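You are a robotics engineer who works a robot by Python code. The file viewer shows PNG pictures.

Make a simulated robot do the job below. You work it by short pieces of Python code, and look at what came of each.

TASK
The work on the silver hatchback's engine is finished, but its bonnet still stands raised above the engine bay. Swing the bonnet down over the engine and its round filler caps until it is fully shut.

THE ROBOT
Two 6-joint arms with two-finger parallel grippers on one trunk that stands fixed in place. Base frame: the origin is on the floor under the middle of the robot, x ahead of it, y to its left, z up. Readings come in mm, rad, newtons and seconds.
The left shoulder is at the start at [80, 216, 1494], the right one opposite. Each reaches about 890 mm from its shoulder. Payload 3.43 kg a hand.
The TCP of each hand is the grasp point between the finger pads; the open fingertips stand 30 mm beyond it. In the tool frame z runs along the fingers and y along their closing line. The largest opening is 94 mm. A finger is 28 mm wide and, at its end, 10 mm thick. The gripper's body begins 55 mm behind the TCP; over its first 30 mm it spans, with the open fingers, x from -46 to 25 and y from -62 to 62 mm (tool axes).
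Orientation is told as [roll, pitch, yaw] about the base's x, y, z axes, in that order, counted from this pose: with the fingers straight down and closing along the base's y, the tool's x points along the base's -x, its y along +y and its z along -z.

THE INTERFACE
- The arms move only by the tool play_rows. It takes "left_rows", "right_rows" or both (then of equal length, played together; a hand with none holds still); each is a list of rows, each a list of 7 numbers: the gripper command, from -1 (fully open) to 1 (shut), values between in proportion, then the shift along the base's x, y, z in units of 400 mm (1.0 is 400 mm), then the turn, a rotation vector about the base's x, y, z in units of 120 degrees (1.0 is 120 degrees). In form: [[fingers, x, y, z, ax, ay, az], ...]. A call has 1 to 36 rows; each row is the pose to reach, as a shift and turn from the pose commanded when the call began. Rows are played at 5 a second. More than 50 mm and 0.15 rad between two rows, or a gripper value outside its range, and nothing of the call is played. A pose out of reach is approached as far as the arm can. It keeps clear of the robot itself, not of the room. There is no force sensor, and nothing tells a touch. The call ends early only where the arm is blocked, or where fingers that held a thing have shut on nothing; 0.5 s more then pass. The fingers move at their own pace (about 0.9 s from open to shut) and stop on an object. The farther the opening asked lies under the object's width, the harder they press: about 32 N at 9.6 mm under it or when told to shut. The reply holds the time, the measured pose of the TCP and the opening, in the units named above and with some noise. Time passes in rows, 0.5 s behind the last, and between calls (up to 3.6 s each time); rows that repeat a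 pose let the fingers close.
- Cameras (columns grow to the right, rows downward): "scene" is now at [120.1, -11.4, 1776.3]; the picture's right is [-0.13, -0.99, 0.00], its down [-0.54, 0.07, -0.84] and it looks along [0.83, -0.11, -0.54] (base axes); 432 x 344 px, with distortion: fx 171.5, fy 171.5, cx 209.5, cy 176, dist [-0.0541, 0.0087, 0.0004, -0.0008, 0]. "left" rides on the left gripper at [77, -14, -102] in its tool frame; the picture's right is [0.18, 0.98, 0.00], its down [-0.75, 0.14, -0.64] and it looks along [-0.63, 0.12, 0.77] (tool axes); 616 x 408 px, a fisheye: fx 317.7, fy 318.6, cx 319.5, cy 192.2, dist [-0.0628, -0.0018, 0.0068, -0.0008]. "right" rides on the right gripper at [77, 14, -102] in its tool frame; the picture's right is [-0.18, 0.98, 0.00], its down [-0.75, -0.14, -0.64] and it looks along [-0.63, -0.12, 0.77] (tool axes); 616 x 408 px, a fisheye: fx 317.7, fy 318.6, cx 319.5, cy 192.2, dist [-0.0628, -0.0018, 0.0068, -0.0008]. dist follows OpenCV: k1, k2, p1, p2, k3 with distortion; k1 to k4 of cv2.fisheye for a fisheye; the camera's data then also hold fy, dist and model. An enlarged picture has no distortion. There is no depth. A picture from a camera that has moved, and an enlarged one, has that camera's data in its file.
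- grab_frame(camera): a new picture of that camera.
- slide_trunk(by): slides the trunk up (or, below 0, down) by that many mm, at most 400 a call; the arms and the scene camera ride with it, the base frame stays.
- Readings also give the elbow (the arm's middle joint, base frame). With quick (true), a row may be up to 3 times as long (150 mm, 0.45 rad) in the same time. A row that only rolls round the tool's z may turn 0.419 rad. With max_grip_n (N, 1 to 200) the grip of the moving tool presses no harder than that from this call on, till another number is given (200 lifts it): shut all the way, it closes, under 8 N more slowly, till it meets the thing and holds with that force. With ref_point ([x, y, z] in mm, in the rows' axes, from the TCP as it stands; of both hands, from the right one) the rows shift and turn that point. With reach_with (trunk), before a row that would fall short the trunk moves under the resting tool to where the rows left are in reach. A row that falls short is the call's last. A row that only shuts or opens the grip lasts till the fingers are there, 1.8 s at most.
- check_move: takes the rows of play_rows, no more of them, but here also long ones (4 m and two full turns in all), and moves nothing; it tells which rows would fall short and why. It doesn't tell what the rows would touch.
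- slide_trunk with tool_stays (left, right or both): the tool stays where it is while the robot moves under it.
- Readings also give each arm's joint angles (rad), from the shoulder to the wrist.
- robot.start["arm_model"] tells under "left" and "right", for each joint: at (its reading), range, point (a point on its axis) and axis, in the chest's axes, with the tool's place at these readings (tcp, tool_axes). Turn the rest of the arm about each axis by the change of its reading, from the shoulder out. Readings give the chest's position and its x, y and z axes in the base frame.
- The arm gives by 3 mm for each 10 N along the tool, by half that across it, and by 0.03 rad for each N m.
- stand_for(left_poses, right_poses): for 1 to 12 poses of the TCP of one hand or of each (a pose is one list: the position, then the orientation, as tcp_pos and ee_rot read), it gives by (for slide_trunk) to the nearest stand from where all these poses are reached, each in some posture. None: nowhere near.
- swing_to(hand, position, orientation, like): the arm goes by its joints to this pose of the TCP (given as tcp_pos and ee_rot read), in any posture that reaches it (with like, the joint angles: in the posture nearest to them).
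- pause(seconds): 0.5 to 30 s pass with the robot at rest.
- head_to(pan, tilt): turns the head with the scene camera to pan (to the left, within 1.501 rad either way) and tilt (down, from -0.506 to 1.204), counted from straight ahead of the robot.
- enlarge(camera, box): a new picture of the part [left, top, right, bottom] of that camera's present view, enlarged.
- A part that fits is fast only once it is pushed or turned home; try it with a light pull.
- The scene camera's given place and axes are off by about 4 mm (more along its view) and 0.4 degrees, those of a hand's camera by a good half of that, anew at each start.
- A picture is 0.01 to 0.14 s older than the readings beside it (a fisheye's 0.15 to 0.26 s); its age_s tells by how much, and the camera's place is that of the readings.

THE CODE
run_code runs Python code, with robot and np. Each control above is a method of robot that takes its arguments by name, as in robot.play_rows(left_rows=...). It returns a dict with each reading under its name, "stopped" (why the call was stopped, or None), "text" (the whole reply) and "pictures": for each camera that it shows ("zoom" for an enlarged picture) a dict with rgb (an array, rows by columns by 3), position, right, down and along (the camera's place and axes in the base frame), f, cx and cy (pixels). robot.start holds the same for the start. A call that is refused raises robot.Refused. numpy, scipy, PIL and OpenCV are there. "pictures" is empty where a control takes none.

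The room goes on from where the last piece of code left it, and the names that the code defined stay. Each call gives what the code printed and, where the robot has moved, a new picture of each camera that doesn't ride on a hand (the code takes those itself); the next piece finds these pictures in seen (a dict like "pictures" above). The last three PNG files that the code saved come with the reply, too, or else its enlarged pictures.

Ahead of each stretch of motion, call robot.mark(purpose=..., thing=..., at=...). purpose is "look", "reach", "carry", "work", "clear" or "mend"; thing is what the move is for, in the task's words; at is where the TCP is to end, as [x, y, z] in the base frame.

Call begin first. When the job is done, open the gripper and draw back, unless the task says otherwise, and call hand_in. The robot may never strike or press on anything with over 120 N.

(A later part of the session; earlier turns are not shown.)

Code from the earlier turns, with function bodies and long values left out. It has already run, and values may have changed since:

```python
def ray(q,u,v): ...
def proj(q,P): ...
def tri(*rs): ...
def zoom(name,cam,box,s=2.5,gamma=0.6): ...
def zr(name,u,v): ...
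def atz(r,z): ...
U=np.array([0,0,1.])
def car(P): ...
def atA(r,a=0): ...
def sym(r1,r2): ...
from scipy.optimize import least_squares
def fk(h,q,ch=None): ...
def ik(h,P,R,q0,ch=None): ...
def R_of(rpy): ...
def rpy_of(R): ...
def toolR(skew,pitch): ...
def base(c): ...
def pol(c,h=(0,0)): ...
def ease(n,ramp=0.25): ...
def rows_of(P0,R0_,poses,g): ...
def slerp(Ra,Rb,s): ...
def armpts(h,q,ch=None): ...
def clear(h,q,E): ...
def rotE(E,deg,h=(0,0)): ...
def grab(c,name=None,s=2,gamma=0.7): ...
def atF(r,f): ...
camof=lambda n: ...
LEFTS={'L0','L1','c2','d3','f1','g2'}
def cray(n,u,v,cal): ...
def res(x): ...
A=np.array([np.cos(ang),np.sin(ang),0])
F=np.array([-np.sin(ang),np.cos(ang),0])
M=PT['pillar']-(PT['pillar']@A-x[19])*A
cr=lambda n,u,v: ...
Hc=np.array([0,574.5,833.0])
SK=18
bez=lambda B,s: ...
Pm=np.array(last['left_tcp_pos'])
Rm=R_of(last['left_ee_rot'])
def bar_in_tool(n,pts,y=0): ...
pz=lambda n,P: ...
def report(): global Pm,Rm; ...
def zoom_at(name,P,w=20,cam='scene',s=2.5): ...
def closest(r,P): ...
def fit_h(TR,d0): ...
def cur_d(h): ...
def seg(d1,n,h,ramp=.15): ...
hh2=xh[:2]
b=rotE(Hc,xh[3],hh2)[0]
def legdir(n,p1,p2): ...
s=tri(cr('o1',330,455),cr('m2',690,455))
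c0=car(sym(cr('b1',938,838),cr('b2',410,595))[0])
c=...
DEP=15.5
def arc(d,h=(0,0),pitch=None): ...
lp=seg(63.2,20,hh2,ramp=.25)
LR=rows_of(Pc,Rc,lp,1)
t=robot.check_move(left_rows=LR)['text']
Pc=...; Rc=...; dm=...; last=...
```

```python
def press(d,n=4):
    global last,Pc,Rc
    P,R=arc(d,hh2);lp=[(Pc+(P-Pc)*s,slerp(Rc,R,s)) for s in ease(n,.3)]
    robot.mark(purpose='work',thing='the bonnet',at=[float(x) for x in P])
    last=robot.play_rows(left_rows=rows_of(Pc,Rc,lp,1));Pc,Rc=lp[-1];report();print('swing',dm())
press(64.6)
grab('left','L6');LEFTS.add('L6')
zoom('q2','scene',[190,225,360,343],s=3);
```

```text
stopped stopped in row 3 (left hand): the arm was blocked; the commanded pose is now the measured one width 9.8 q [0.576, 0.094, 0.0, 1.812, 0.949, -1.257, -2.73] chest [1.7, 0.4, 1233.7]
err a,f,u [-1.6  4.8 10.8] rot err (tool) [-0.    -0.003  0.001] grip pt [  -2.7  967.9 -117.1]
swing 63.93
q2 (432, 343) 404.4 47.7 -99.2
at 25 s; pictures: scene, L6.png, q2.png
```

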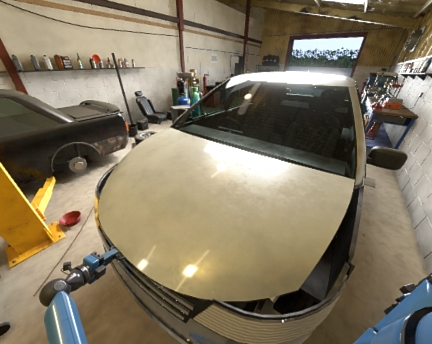

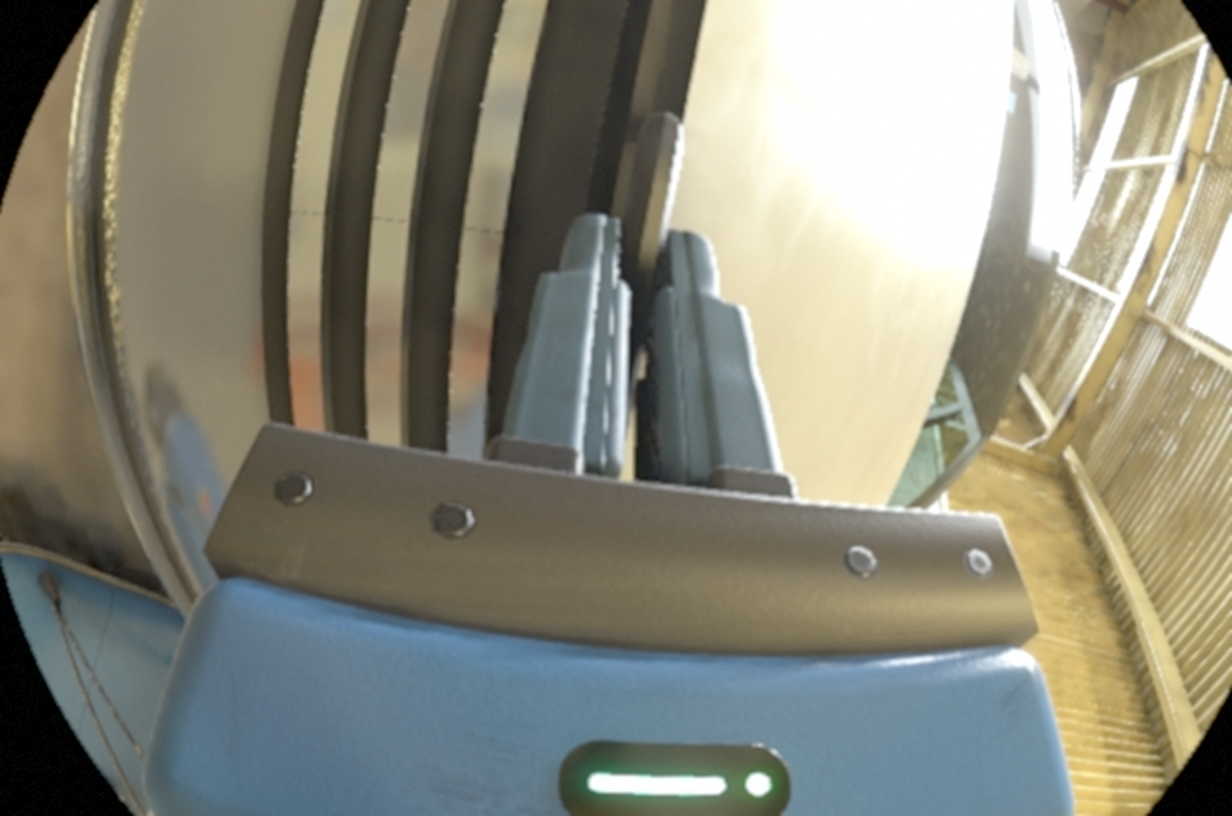

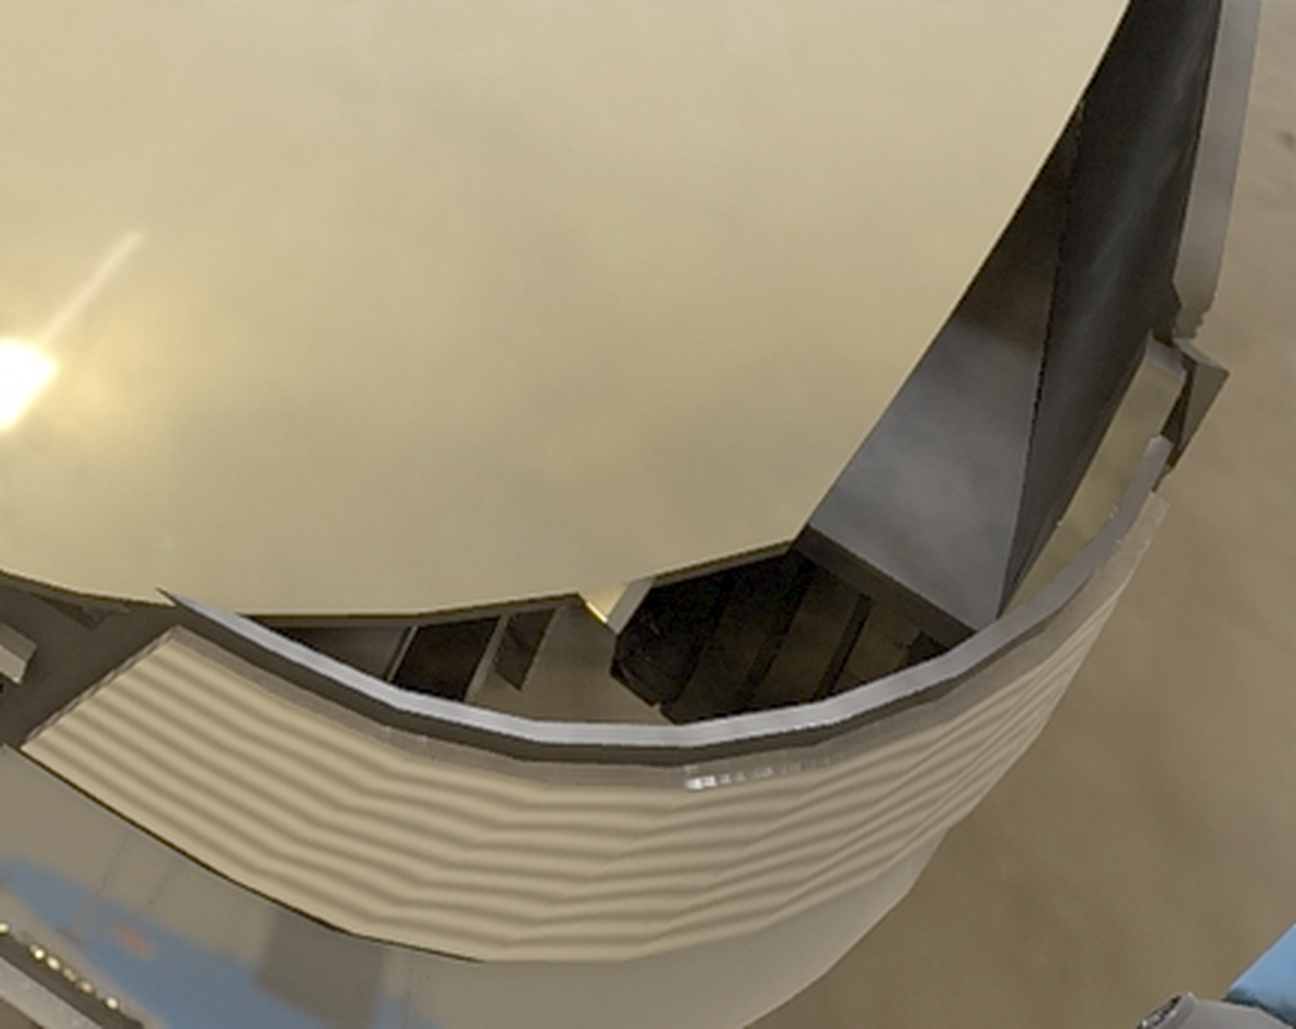

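```python
print(last['text'])
Pc,Rc=Pm.copy(),Rm.copy()
zoom_at('r1',Pm+20*Rm[:,2],w=18)
zoom('r2','left',[260,20,390,150],s=1.6);LEFTS.add('r2')
zoom('r3','scene',[165,280,235,335],s=2.5)
for n,uv in [('p2',(803,528)),('q2',(795,539)),('o2',(990,223))]:
    o,d=cr(n,*uv);ts=np.linspace(400,1200,8001);C=np.array([car(o+d*t) for t in ts]);k=np.argmin(abs(np.hypot(C[:,1]-hh2[0],C[:,2]-hh2[1])-648));print(n,C[k],pol(C[k],hh2))
```

```text
time_s: 25.2
left_tcp_pos: [568.7, 345.5, 859.9]
left_ee_rot: [1.133, 0.136, -2.08]
left_width: 9.8
left_joint angles: [0.576, 0.094, 0.0, 1.812, 0.949, -1.257, -2.73]
left_elbow: [137.2, 251.3, 877.0]
right_tcp_pos: [238.4, -696.4, 854.2]
right_ee_rot: [-0.232, -0.077, 0.01]
right_width: 94.1
right_joint angles: [1.257, 0.384, 0.0, 1.758, 0.005, -1.897, -1.255]
right_elbow: [133.5, -377.7, 912.2]
left joints allow a turn about the tool's z of: [0.175, -5.585]
trunk travel left (down, up): [-566.0, 274.0]
chest position: [1.7, 0.4, 1233.7]
chest axes: [[1.0, 0.0001, -0.0006], [-0.0001, 1.0, -0.0005], [0.0006, 0.0005, 1.0]]
head pan, tilt: [-0.127, 0.572]
stopped in row 3 (left hand): the arm was blocked; the commanded pose is now the measured one
r1 (432, 343) 1884.1 1294.3 -704.1
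r1 expected [[556. 447.]]
r2 (616, 616) 1242.1 281.8 781.8
r3 (432, 343) 974.5 271.7 -602.4
p2 [-653.514  639.709  -89.632] (648.0, -12.16)
q2 [-695.21   420.311 -451.629] (648.0, -50.28)
o2 [-652.887  646.166  148.843] (648.0, 9.06)
at 25 s; pictures: r1.png, r2.png, r3.png
```

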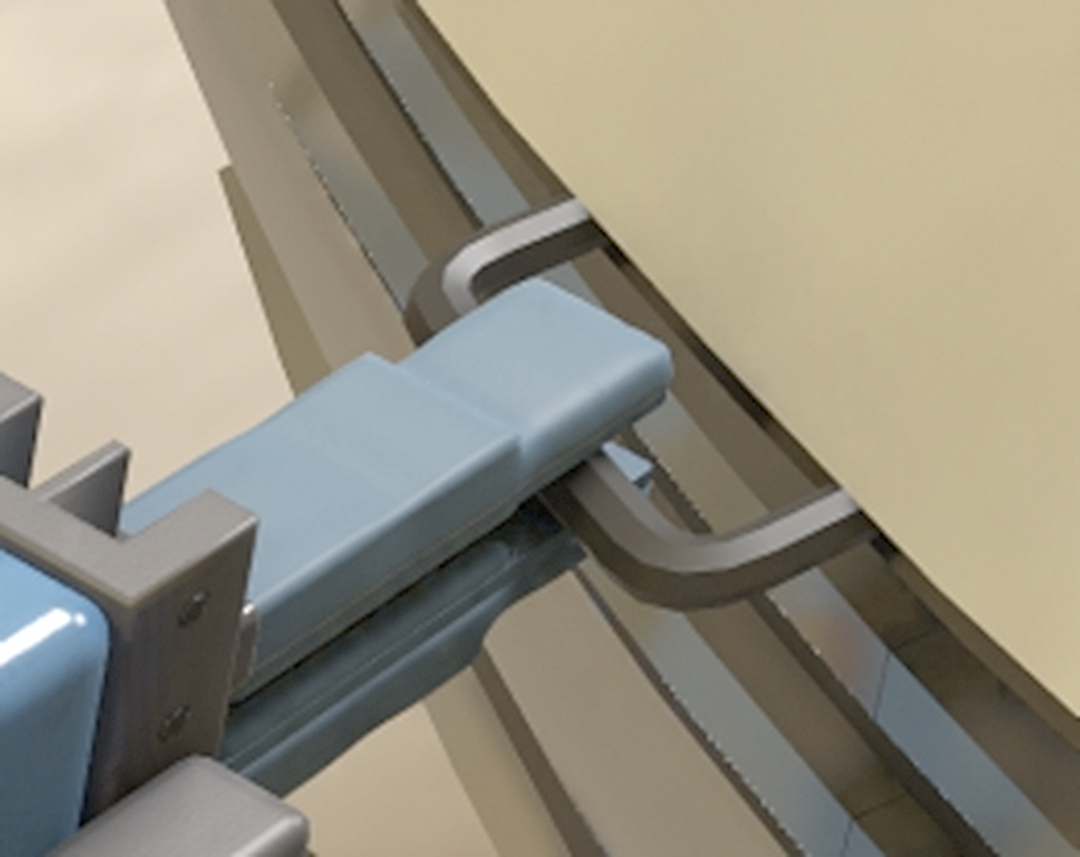

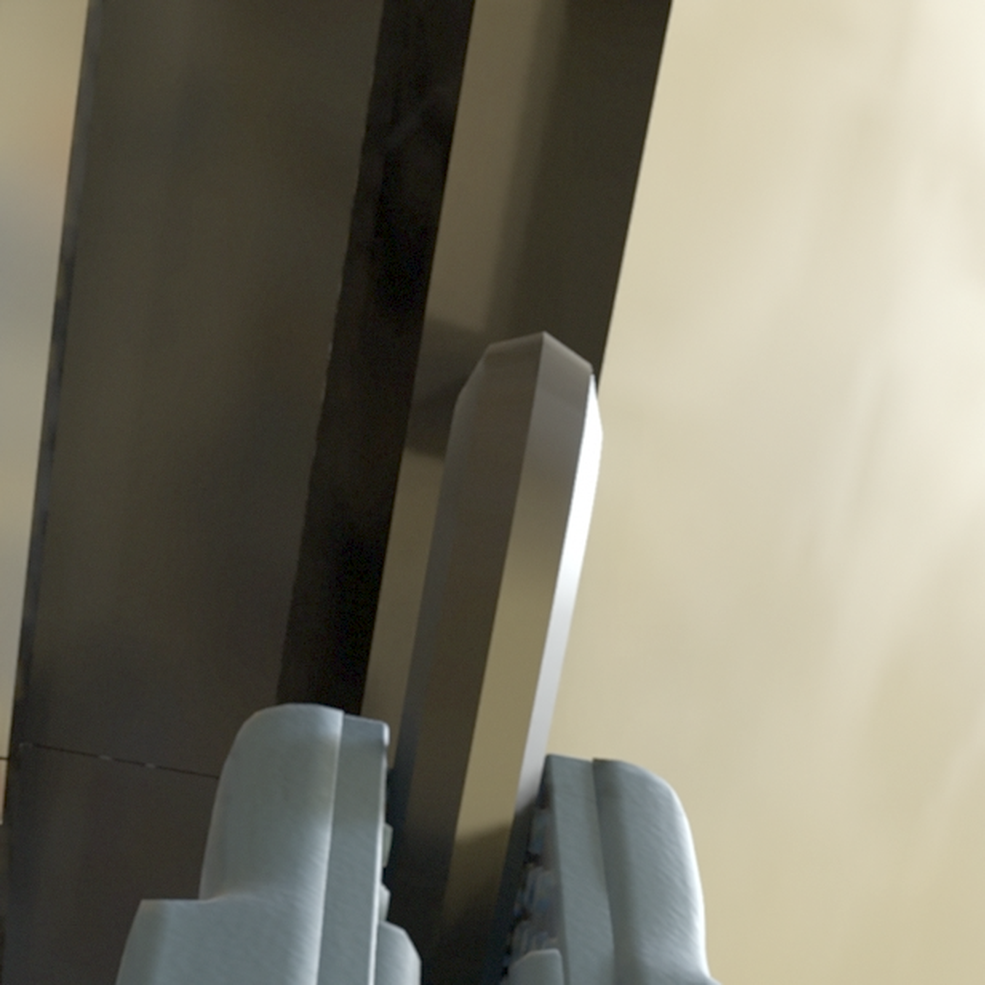

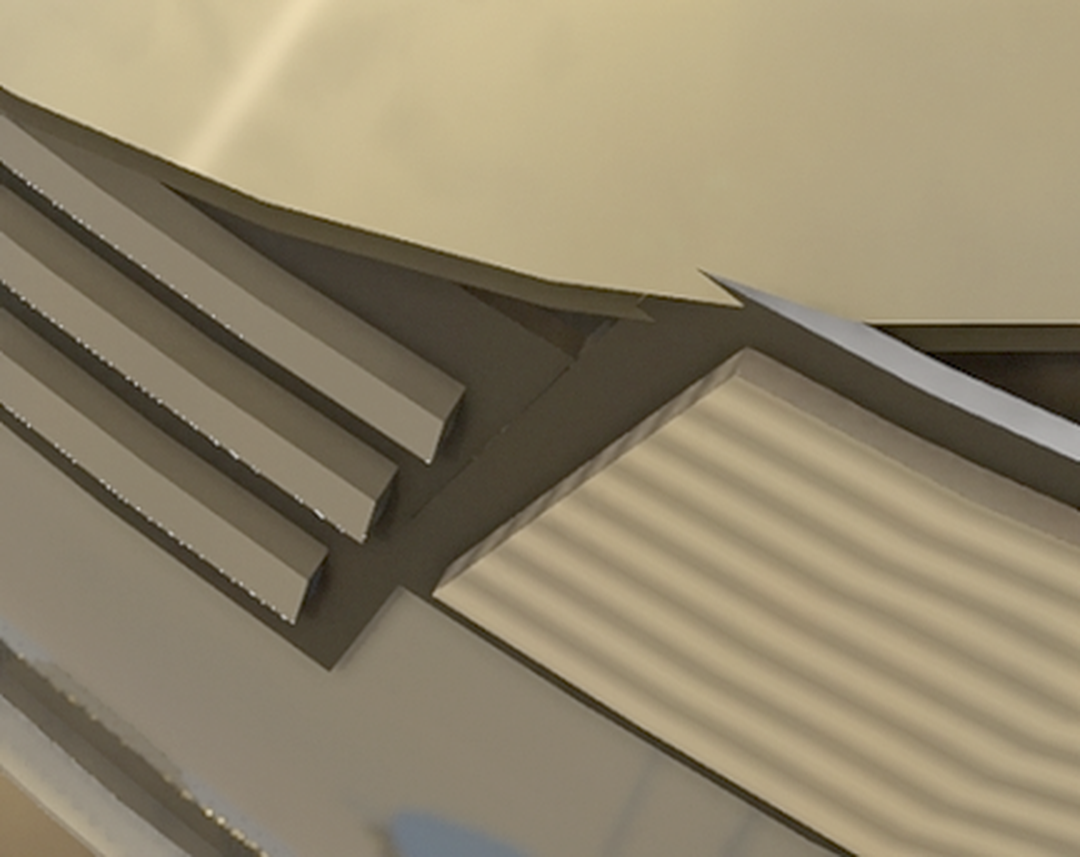

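```python
def bon_angle(n,uv):
    o,d=cr(n,*uv);ts=np.linspace(400,900,5001);C=np.array([car(o+d*t) for t in ts]);k=np.argmin(abs(np.hypot(C[:,1]-hh2[0],C[:,2]-hh2[1])-648));return C[k],pol(C[k],hh2)
print('legs now',legdir('r1',(735,562),(858,505)),legdir('r1',(750,596),(870,541)),legdir('r1',(720,537),(835,486)),legdir('r1',(490,229),(570,195)))
print('legs before',legdir('p1',(690,430),(748,397)),legdir('p1',(705,460),(765,425)))
# bonnet's angle from its corner, as a rigid point
cc=bon_angle('o2',(990,223))[0]
def ang_of(n,uv,c=cc,d0=42.0):
    o,d=cr(n,*uv);s=least_squares(lambda x:np.cross(base(rotE(c,x[0],hh2)[0])-o,d),[21]);return round(d0+s.x[0],2),round(np.linalg.norm(s.fun),1)
print(ang_of('p2',(803,528)),ang_of('q2',(795,539)))
for n,uv in [('L5',(722,80)),('L6',(691,80)),('L5',(672,80)),('L6',(641,80)),('r2',(636,190)),('r2',(443,190))]:
    c=car(atF(cr(n,*uv),934));print(n,c,pol(c,hh2))
print('grille top',tri(cr('r2',300,560),cr('d3',672,308))[1],car(tri(cr('r2',275,780),cr('d3',672,308))[0]))
```

```text
legs now 23.41966329166561 24.331795290828932 24.48485729476748 20.678205316312187
legs before 14.138690671519852 13.974680267751475
(np.float64(63.17), np.float64(0.6)) (np.float64(64.85), np.float64(0.1))
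L5 [  53.444  934.    -107.388] (940.5, -9.44)
L6 [  52.699  934.    -126.075] (943.7, -10.56)
L5 [  51.263  934.    -120.932] (942.8, -10.25)
L6 [  50.725  934.    -139.853] (946.3, -11.38)
r2 [  53.34   934.    -125.699] (943.7, -10.53)
r2 [  51.402  934.    -141.119] (946.6, -11.45)
grille top [10.219239832229087, 10.219597492101794] [  -1.928  894.307 -167.408]
at 25 s; pictures: none, as the robot has not moved
```

```python
P=Pc+2*F-14.5*U
lp=[(Pc+(P-Pc)*s,Rc) for s in [.25,.55,.8,.93,1]]
robot.mark(purpose='work',thing='the bonnet',at=[float(x) for x in P])
last=robot.play_rows(left_rows=rows_of(Pc,Rc,lp,1));Pc,Rc=lp[-1];report();print('swing',dm())
if last['stopped']: Pc,Rc=Pm.copy(),Rm.copy()
zoom_at('s1',Pm+20*Rm[:,2],w=18)
zoom('s2','left',[260,20,390,150],s=1.6);LEFTS.add('s2')
zoom('s3','scene',[165,280,235,335],s=2.5);
```

```text
stopped None width 9.8 q [0.581, 0.087, 0.0, 1.777, 0.969, -1.234, -2.772] chest [0.9, -0.0, 1235.2]
err a,f,u [-0.8 -2.   3.9] rot err (tool) [-0.002  0.    -0.   ] grip pt [  -3.6  967.9 -127.6]
swing 64.54
s1 (432, 343) 1878.7 1280.3 -723.9
s1 expected [[551. 435.]]
s2 (616, 616) 1242.1 281.8 781.8
s3 (432, 343) 974.5 271.7 -602.4
at 27 s; pictures: scene, s1.png, s2.png, s3.png
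```

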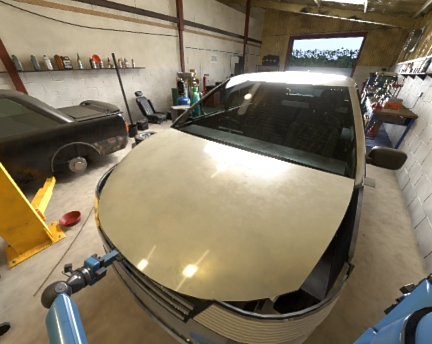

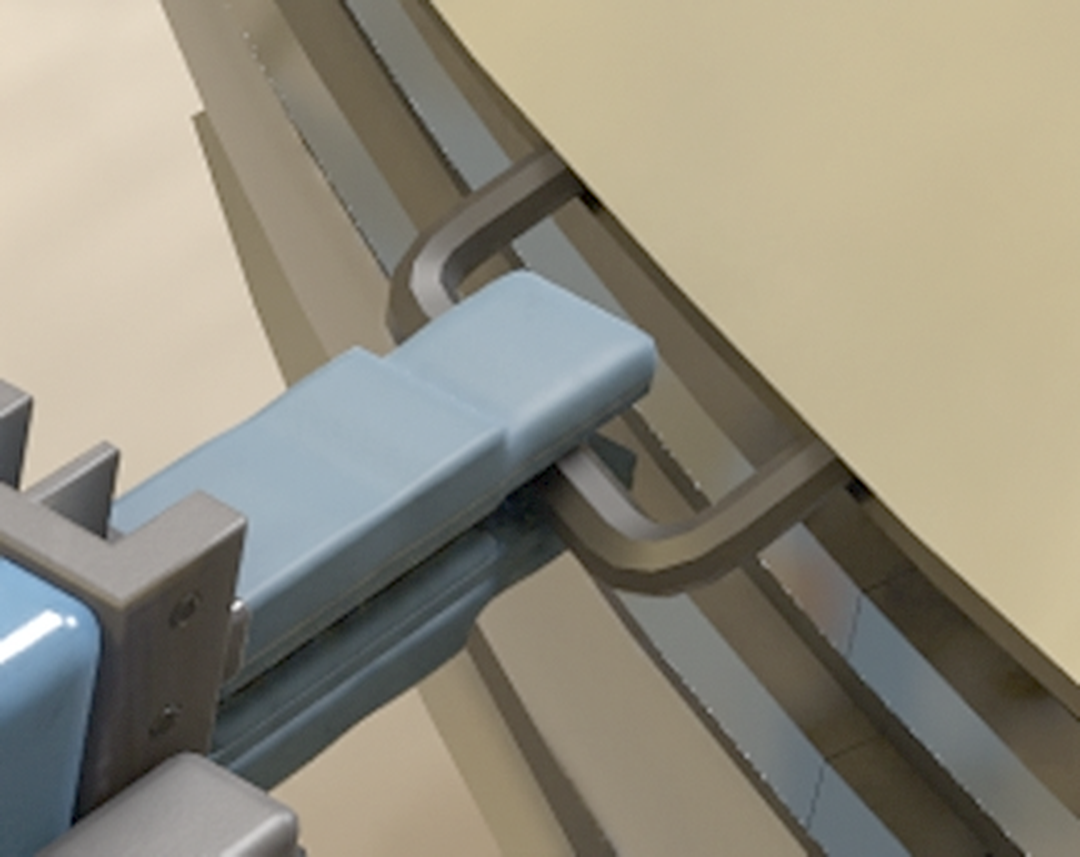

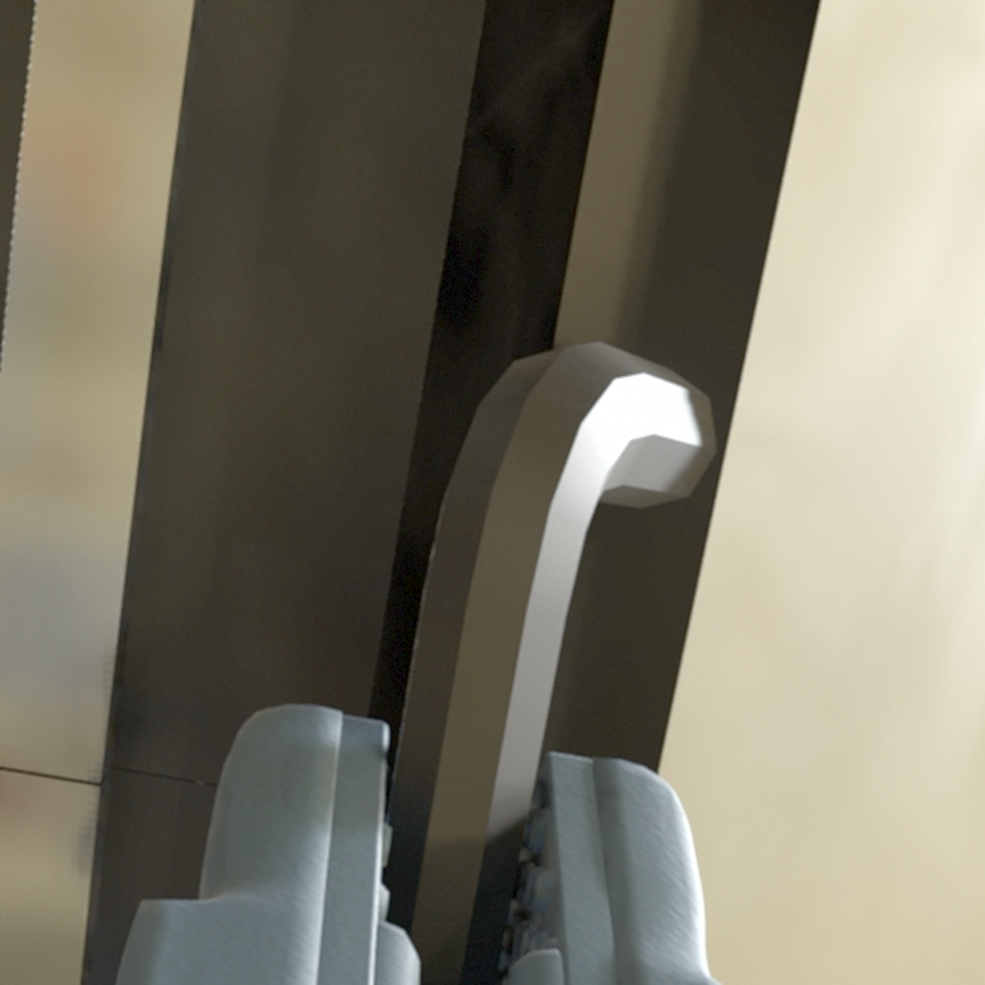

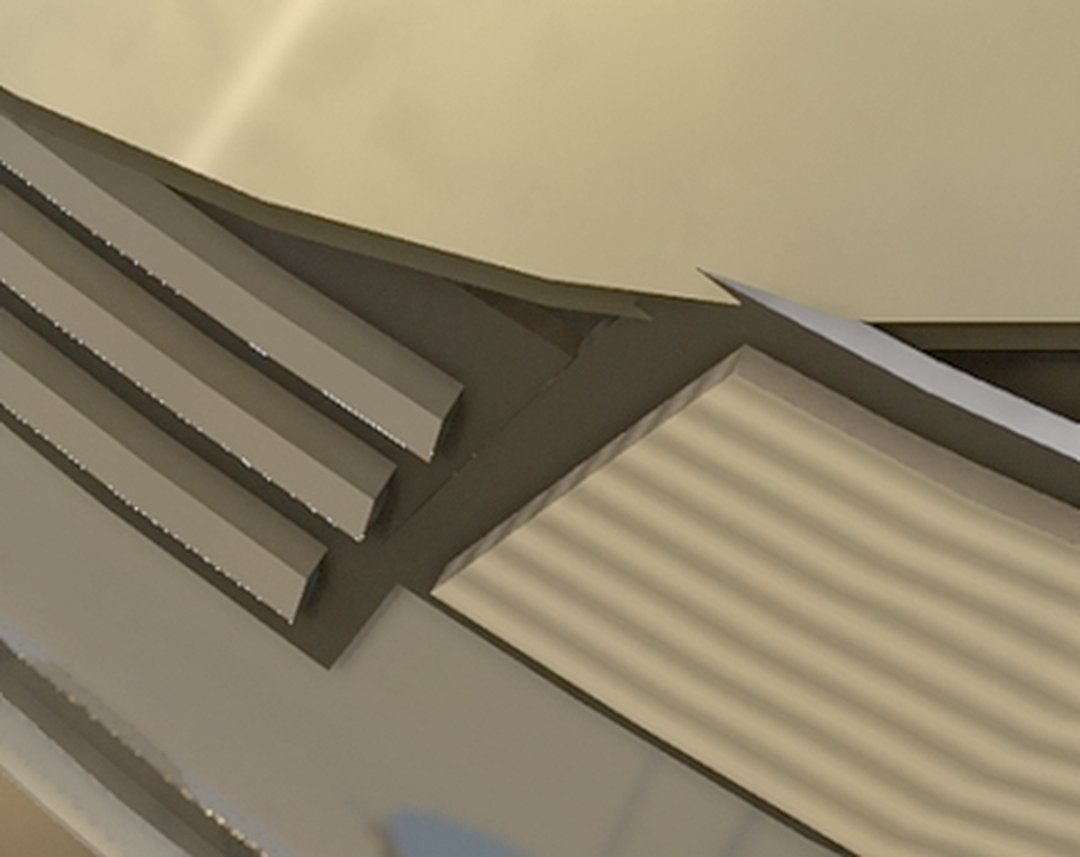

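```python
print('legs',legdir('s1',(700,517),(808,436)),legdir('s1',(715,548),(832,463)),legdir('s1',(455,208),(548,146)))
P=Pc-110*Rc[:,2]+35*U
lp=[(Pc,Rc)]+[(Pc-110*Rc[:,2]*s+35*U*s*s,Rc) for s in ease(7,.35)]
LR=rows_of(Pc,Rc,lp,[0.35]+[-1]*7)
t=robot.check_move(left_rows=LR)['text'];print(t)
if 'every row' in t:
    robot.mark(purpose='clear',thing='the bonnet',at=[float(x) for x in P])
    last=robot.play_rows(left_rows=LR);Pc,Rc=lp[-1];report()
    zoom('t3','scene',[165,280,235,335],s=2.5)
    grab('left','L7');grab('scene','S7',s=3)
```

```text
legs 2.190232104021579 4.328851782625696 3.068348983775892
every row is in reach
stopped None width 94.0 q [0.84, 0.051, 0.0, 2.089, 1.058, -1.581, -2.658] chest [1.1, 0.2, 1235.1]
err a,f,u [ 0.6 -0.5  0.8] rot err (tool) [-0.002  0.    -0.004] grip pt [ -35.7 1063.5  -49.5]
t3 (432, 343) 974.5 271.7 -602.4
at 29 s; pictures: scene, t3.png, L7.png, S7.png
```

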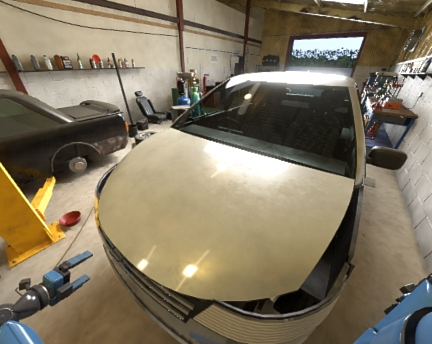

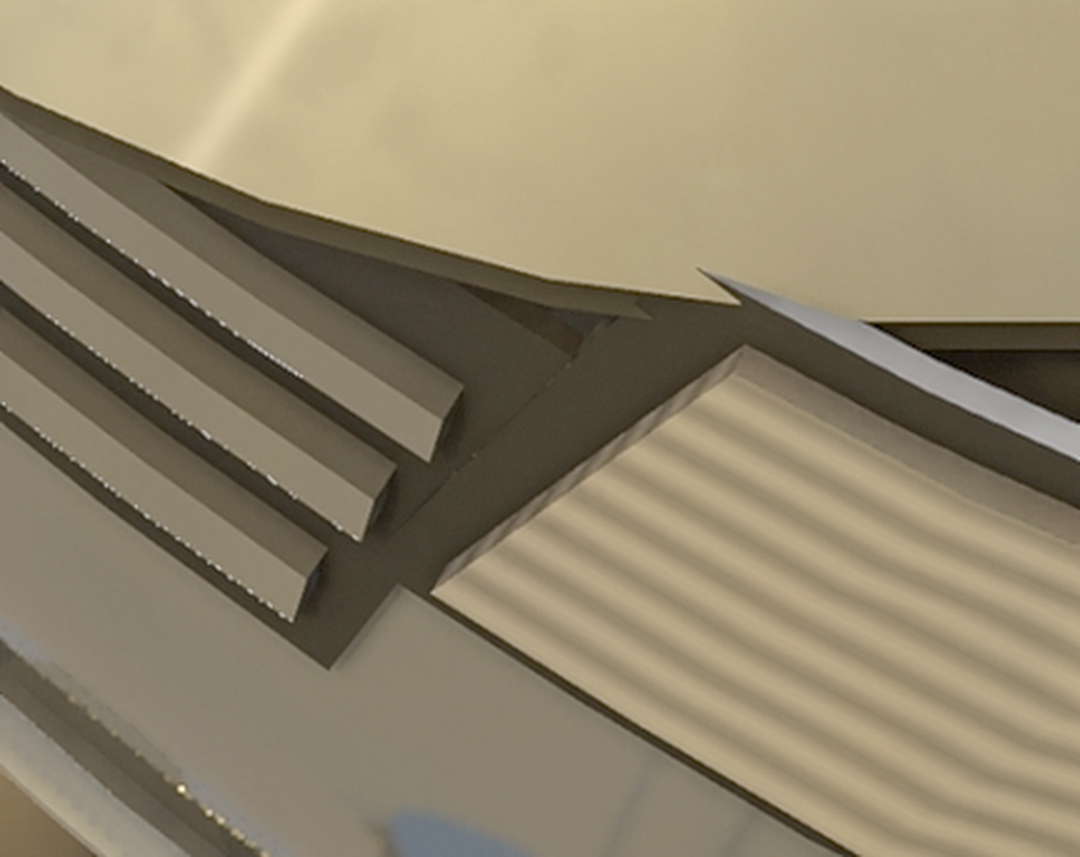

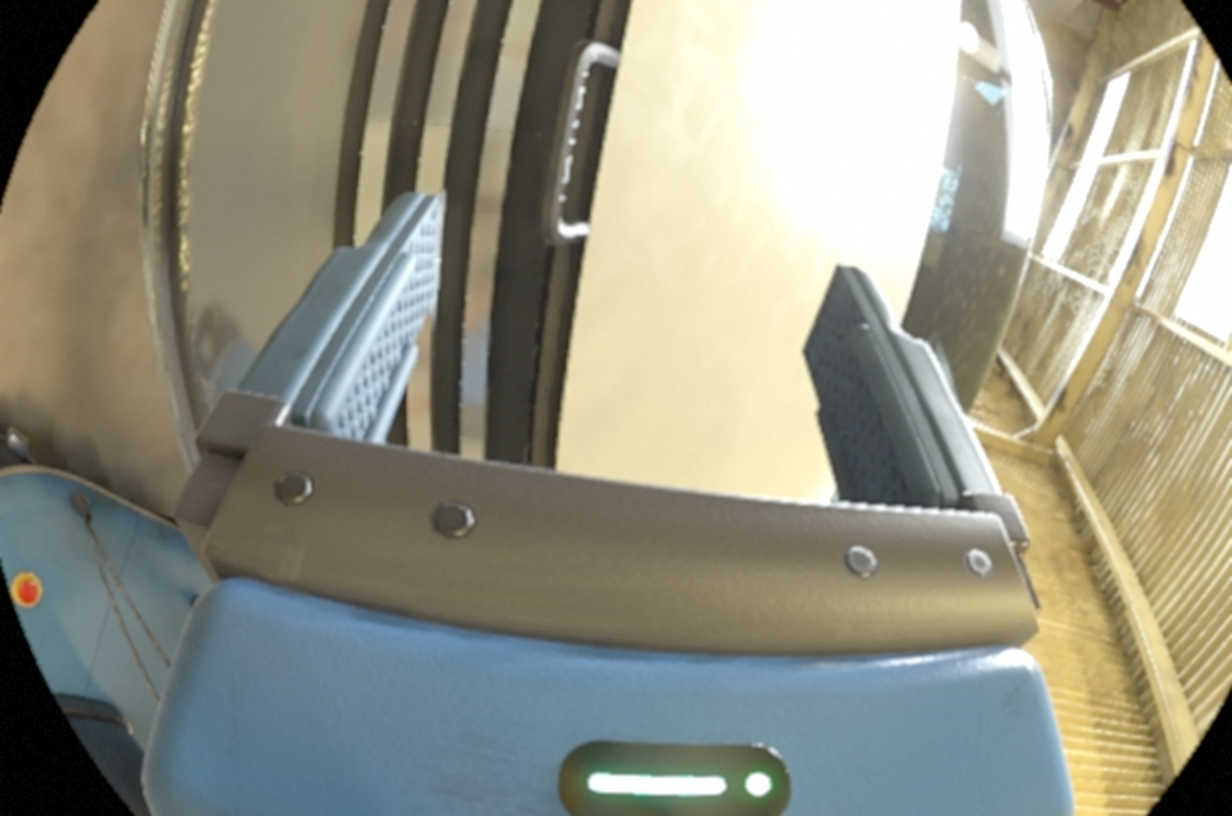

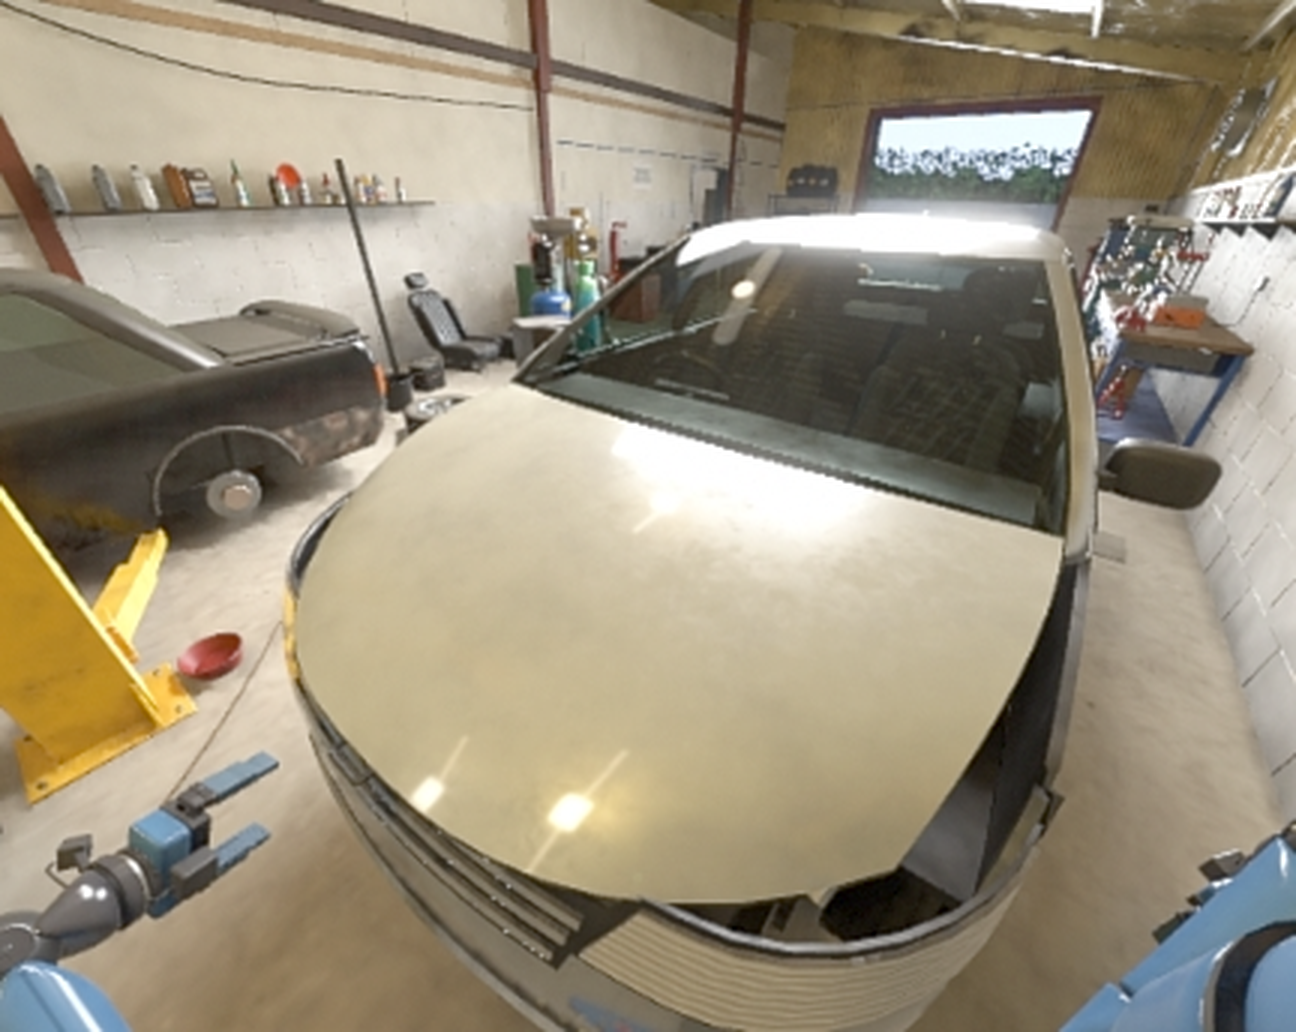

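Request:
hand_in()

```text
Handed in.
```

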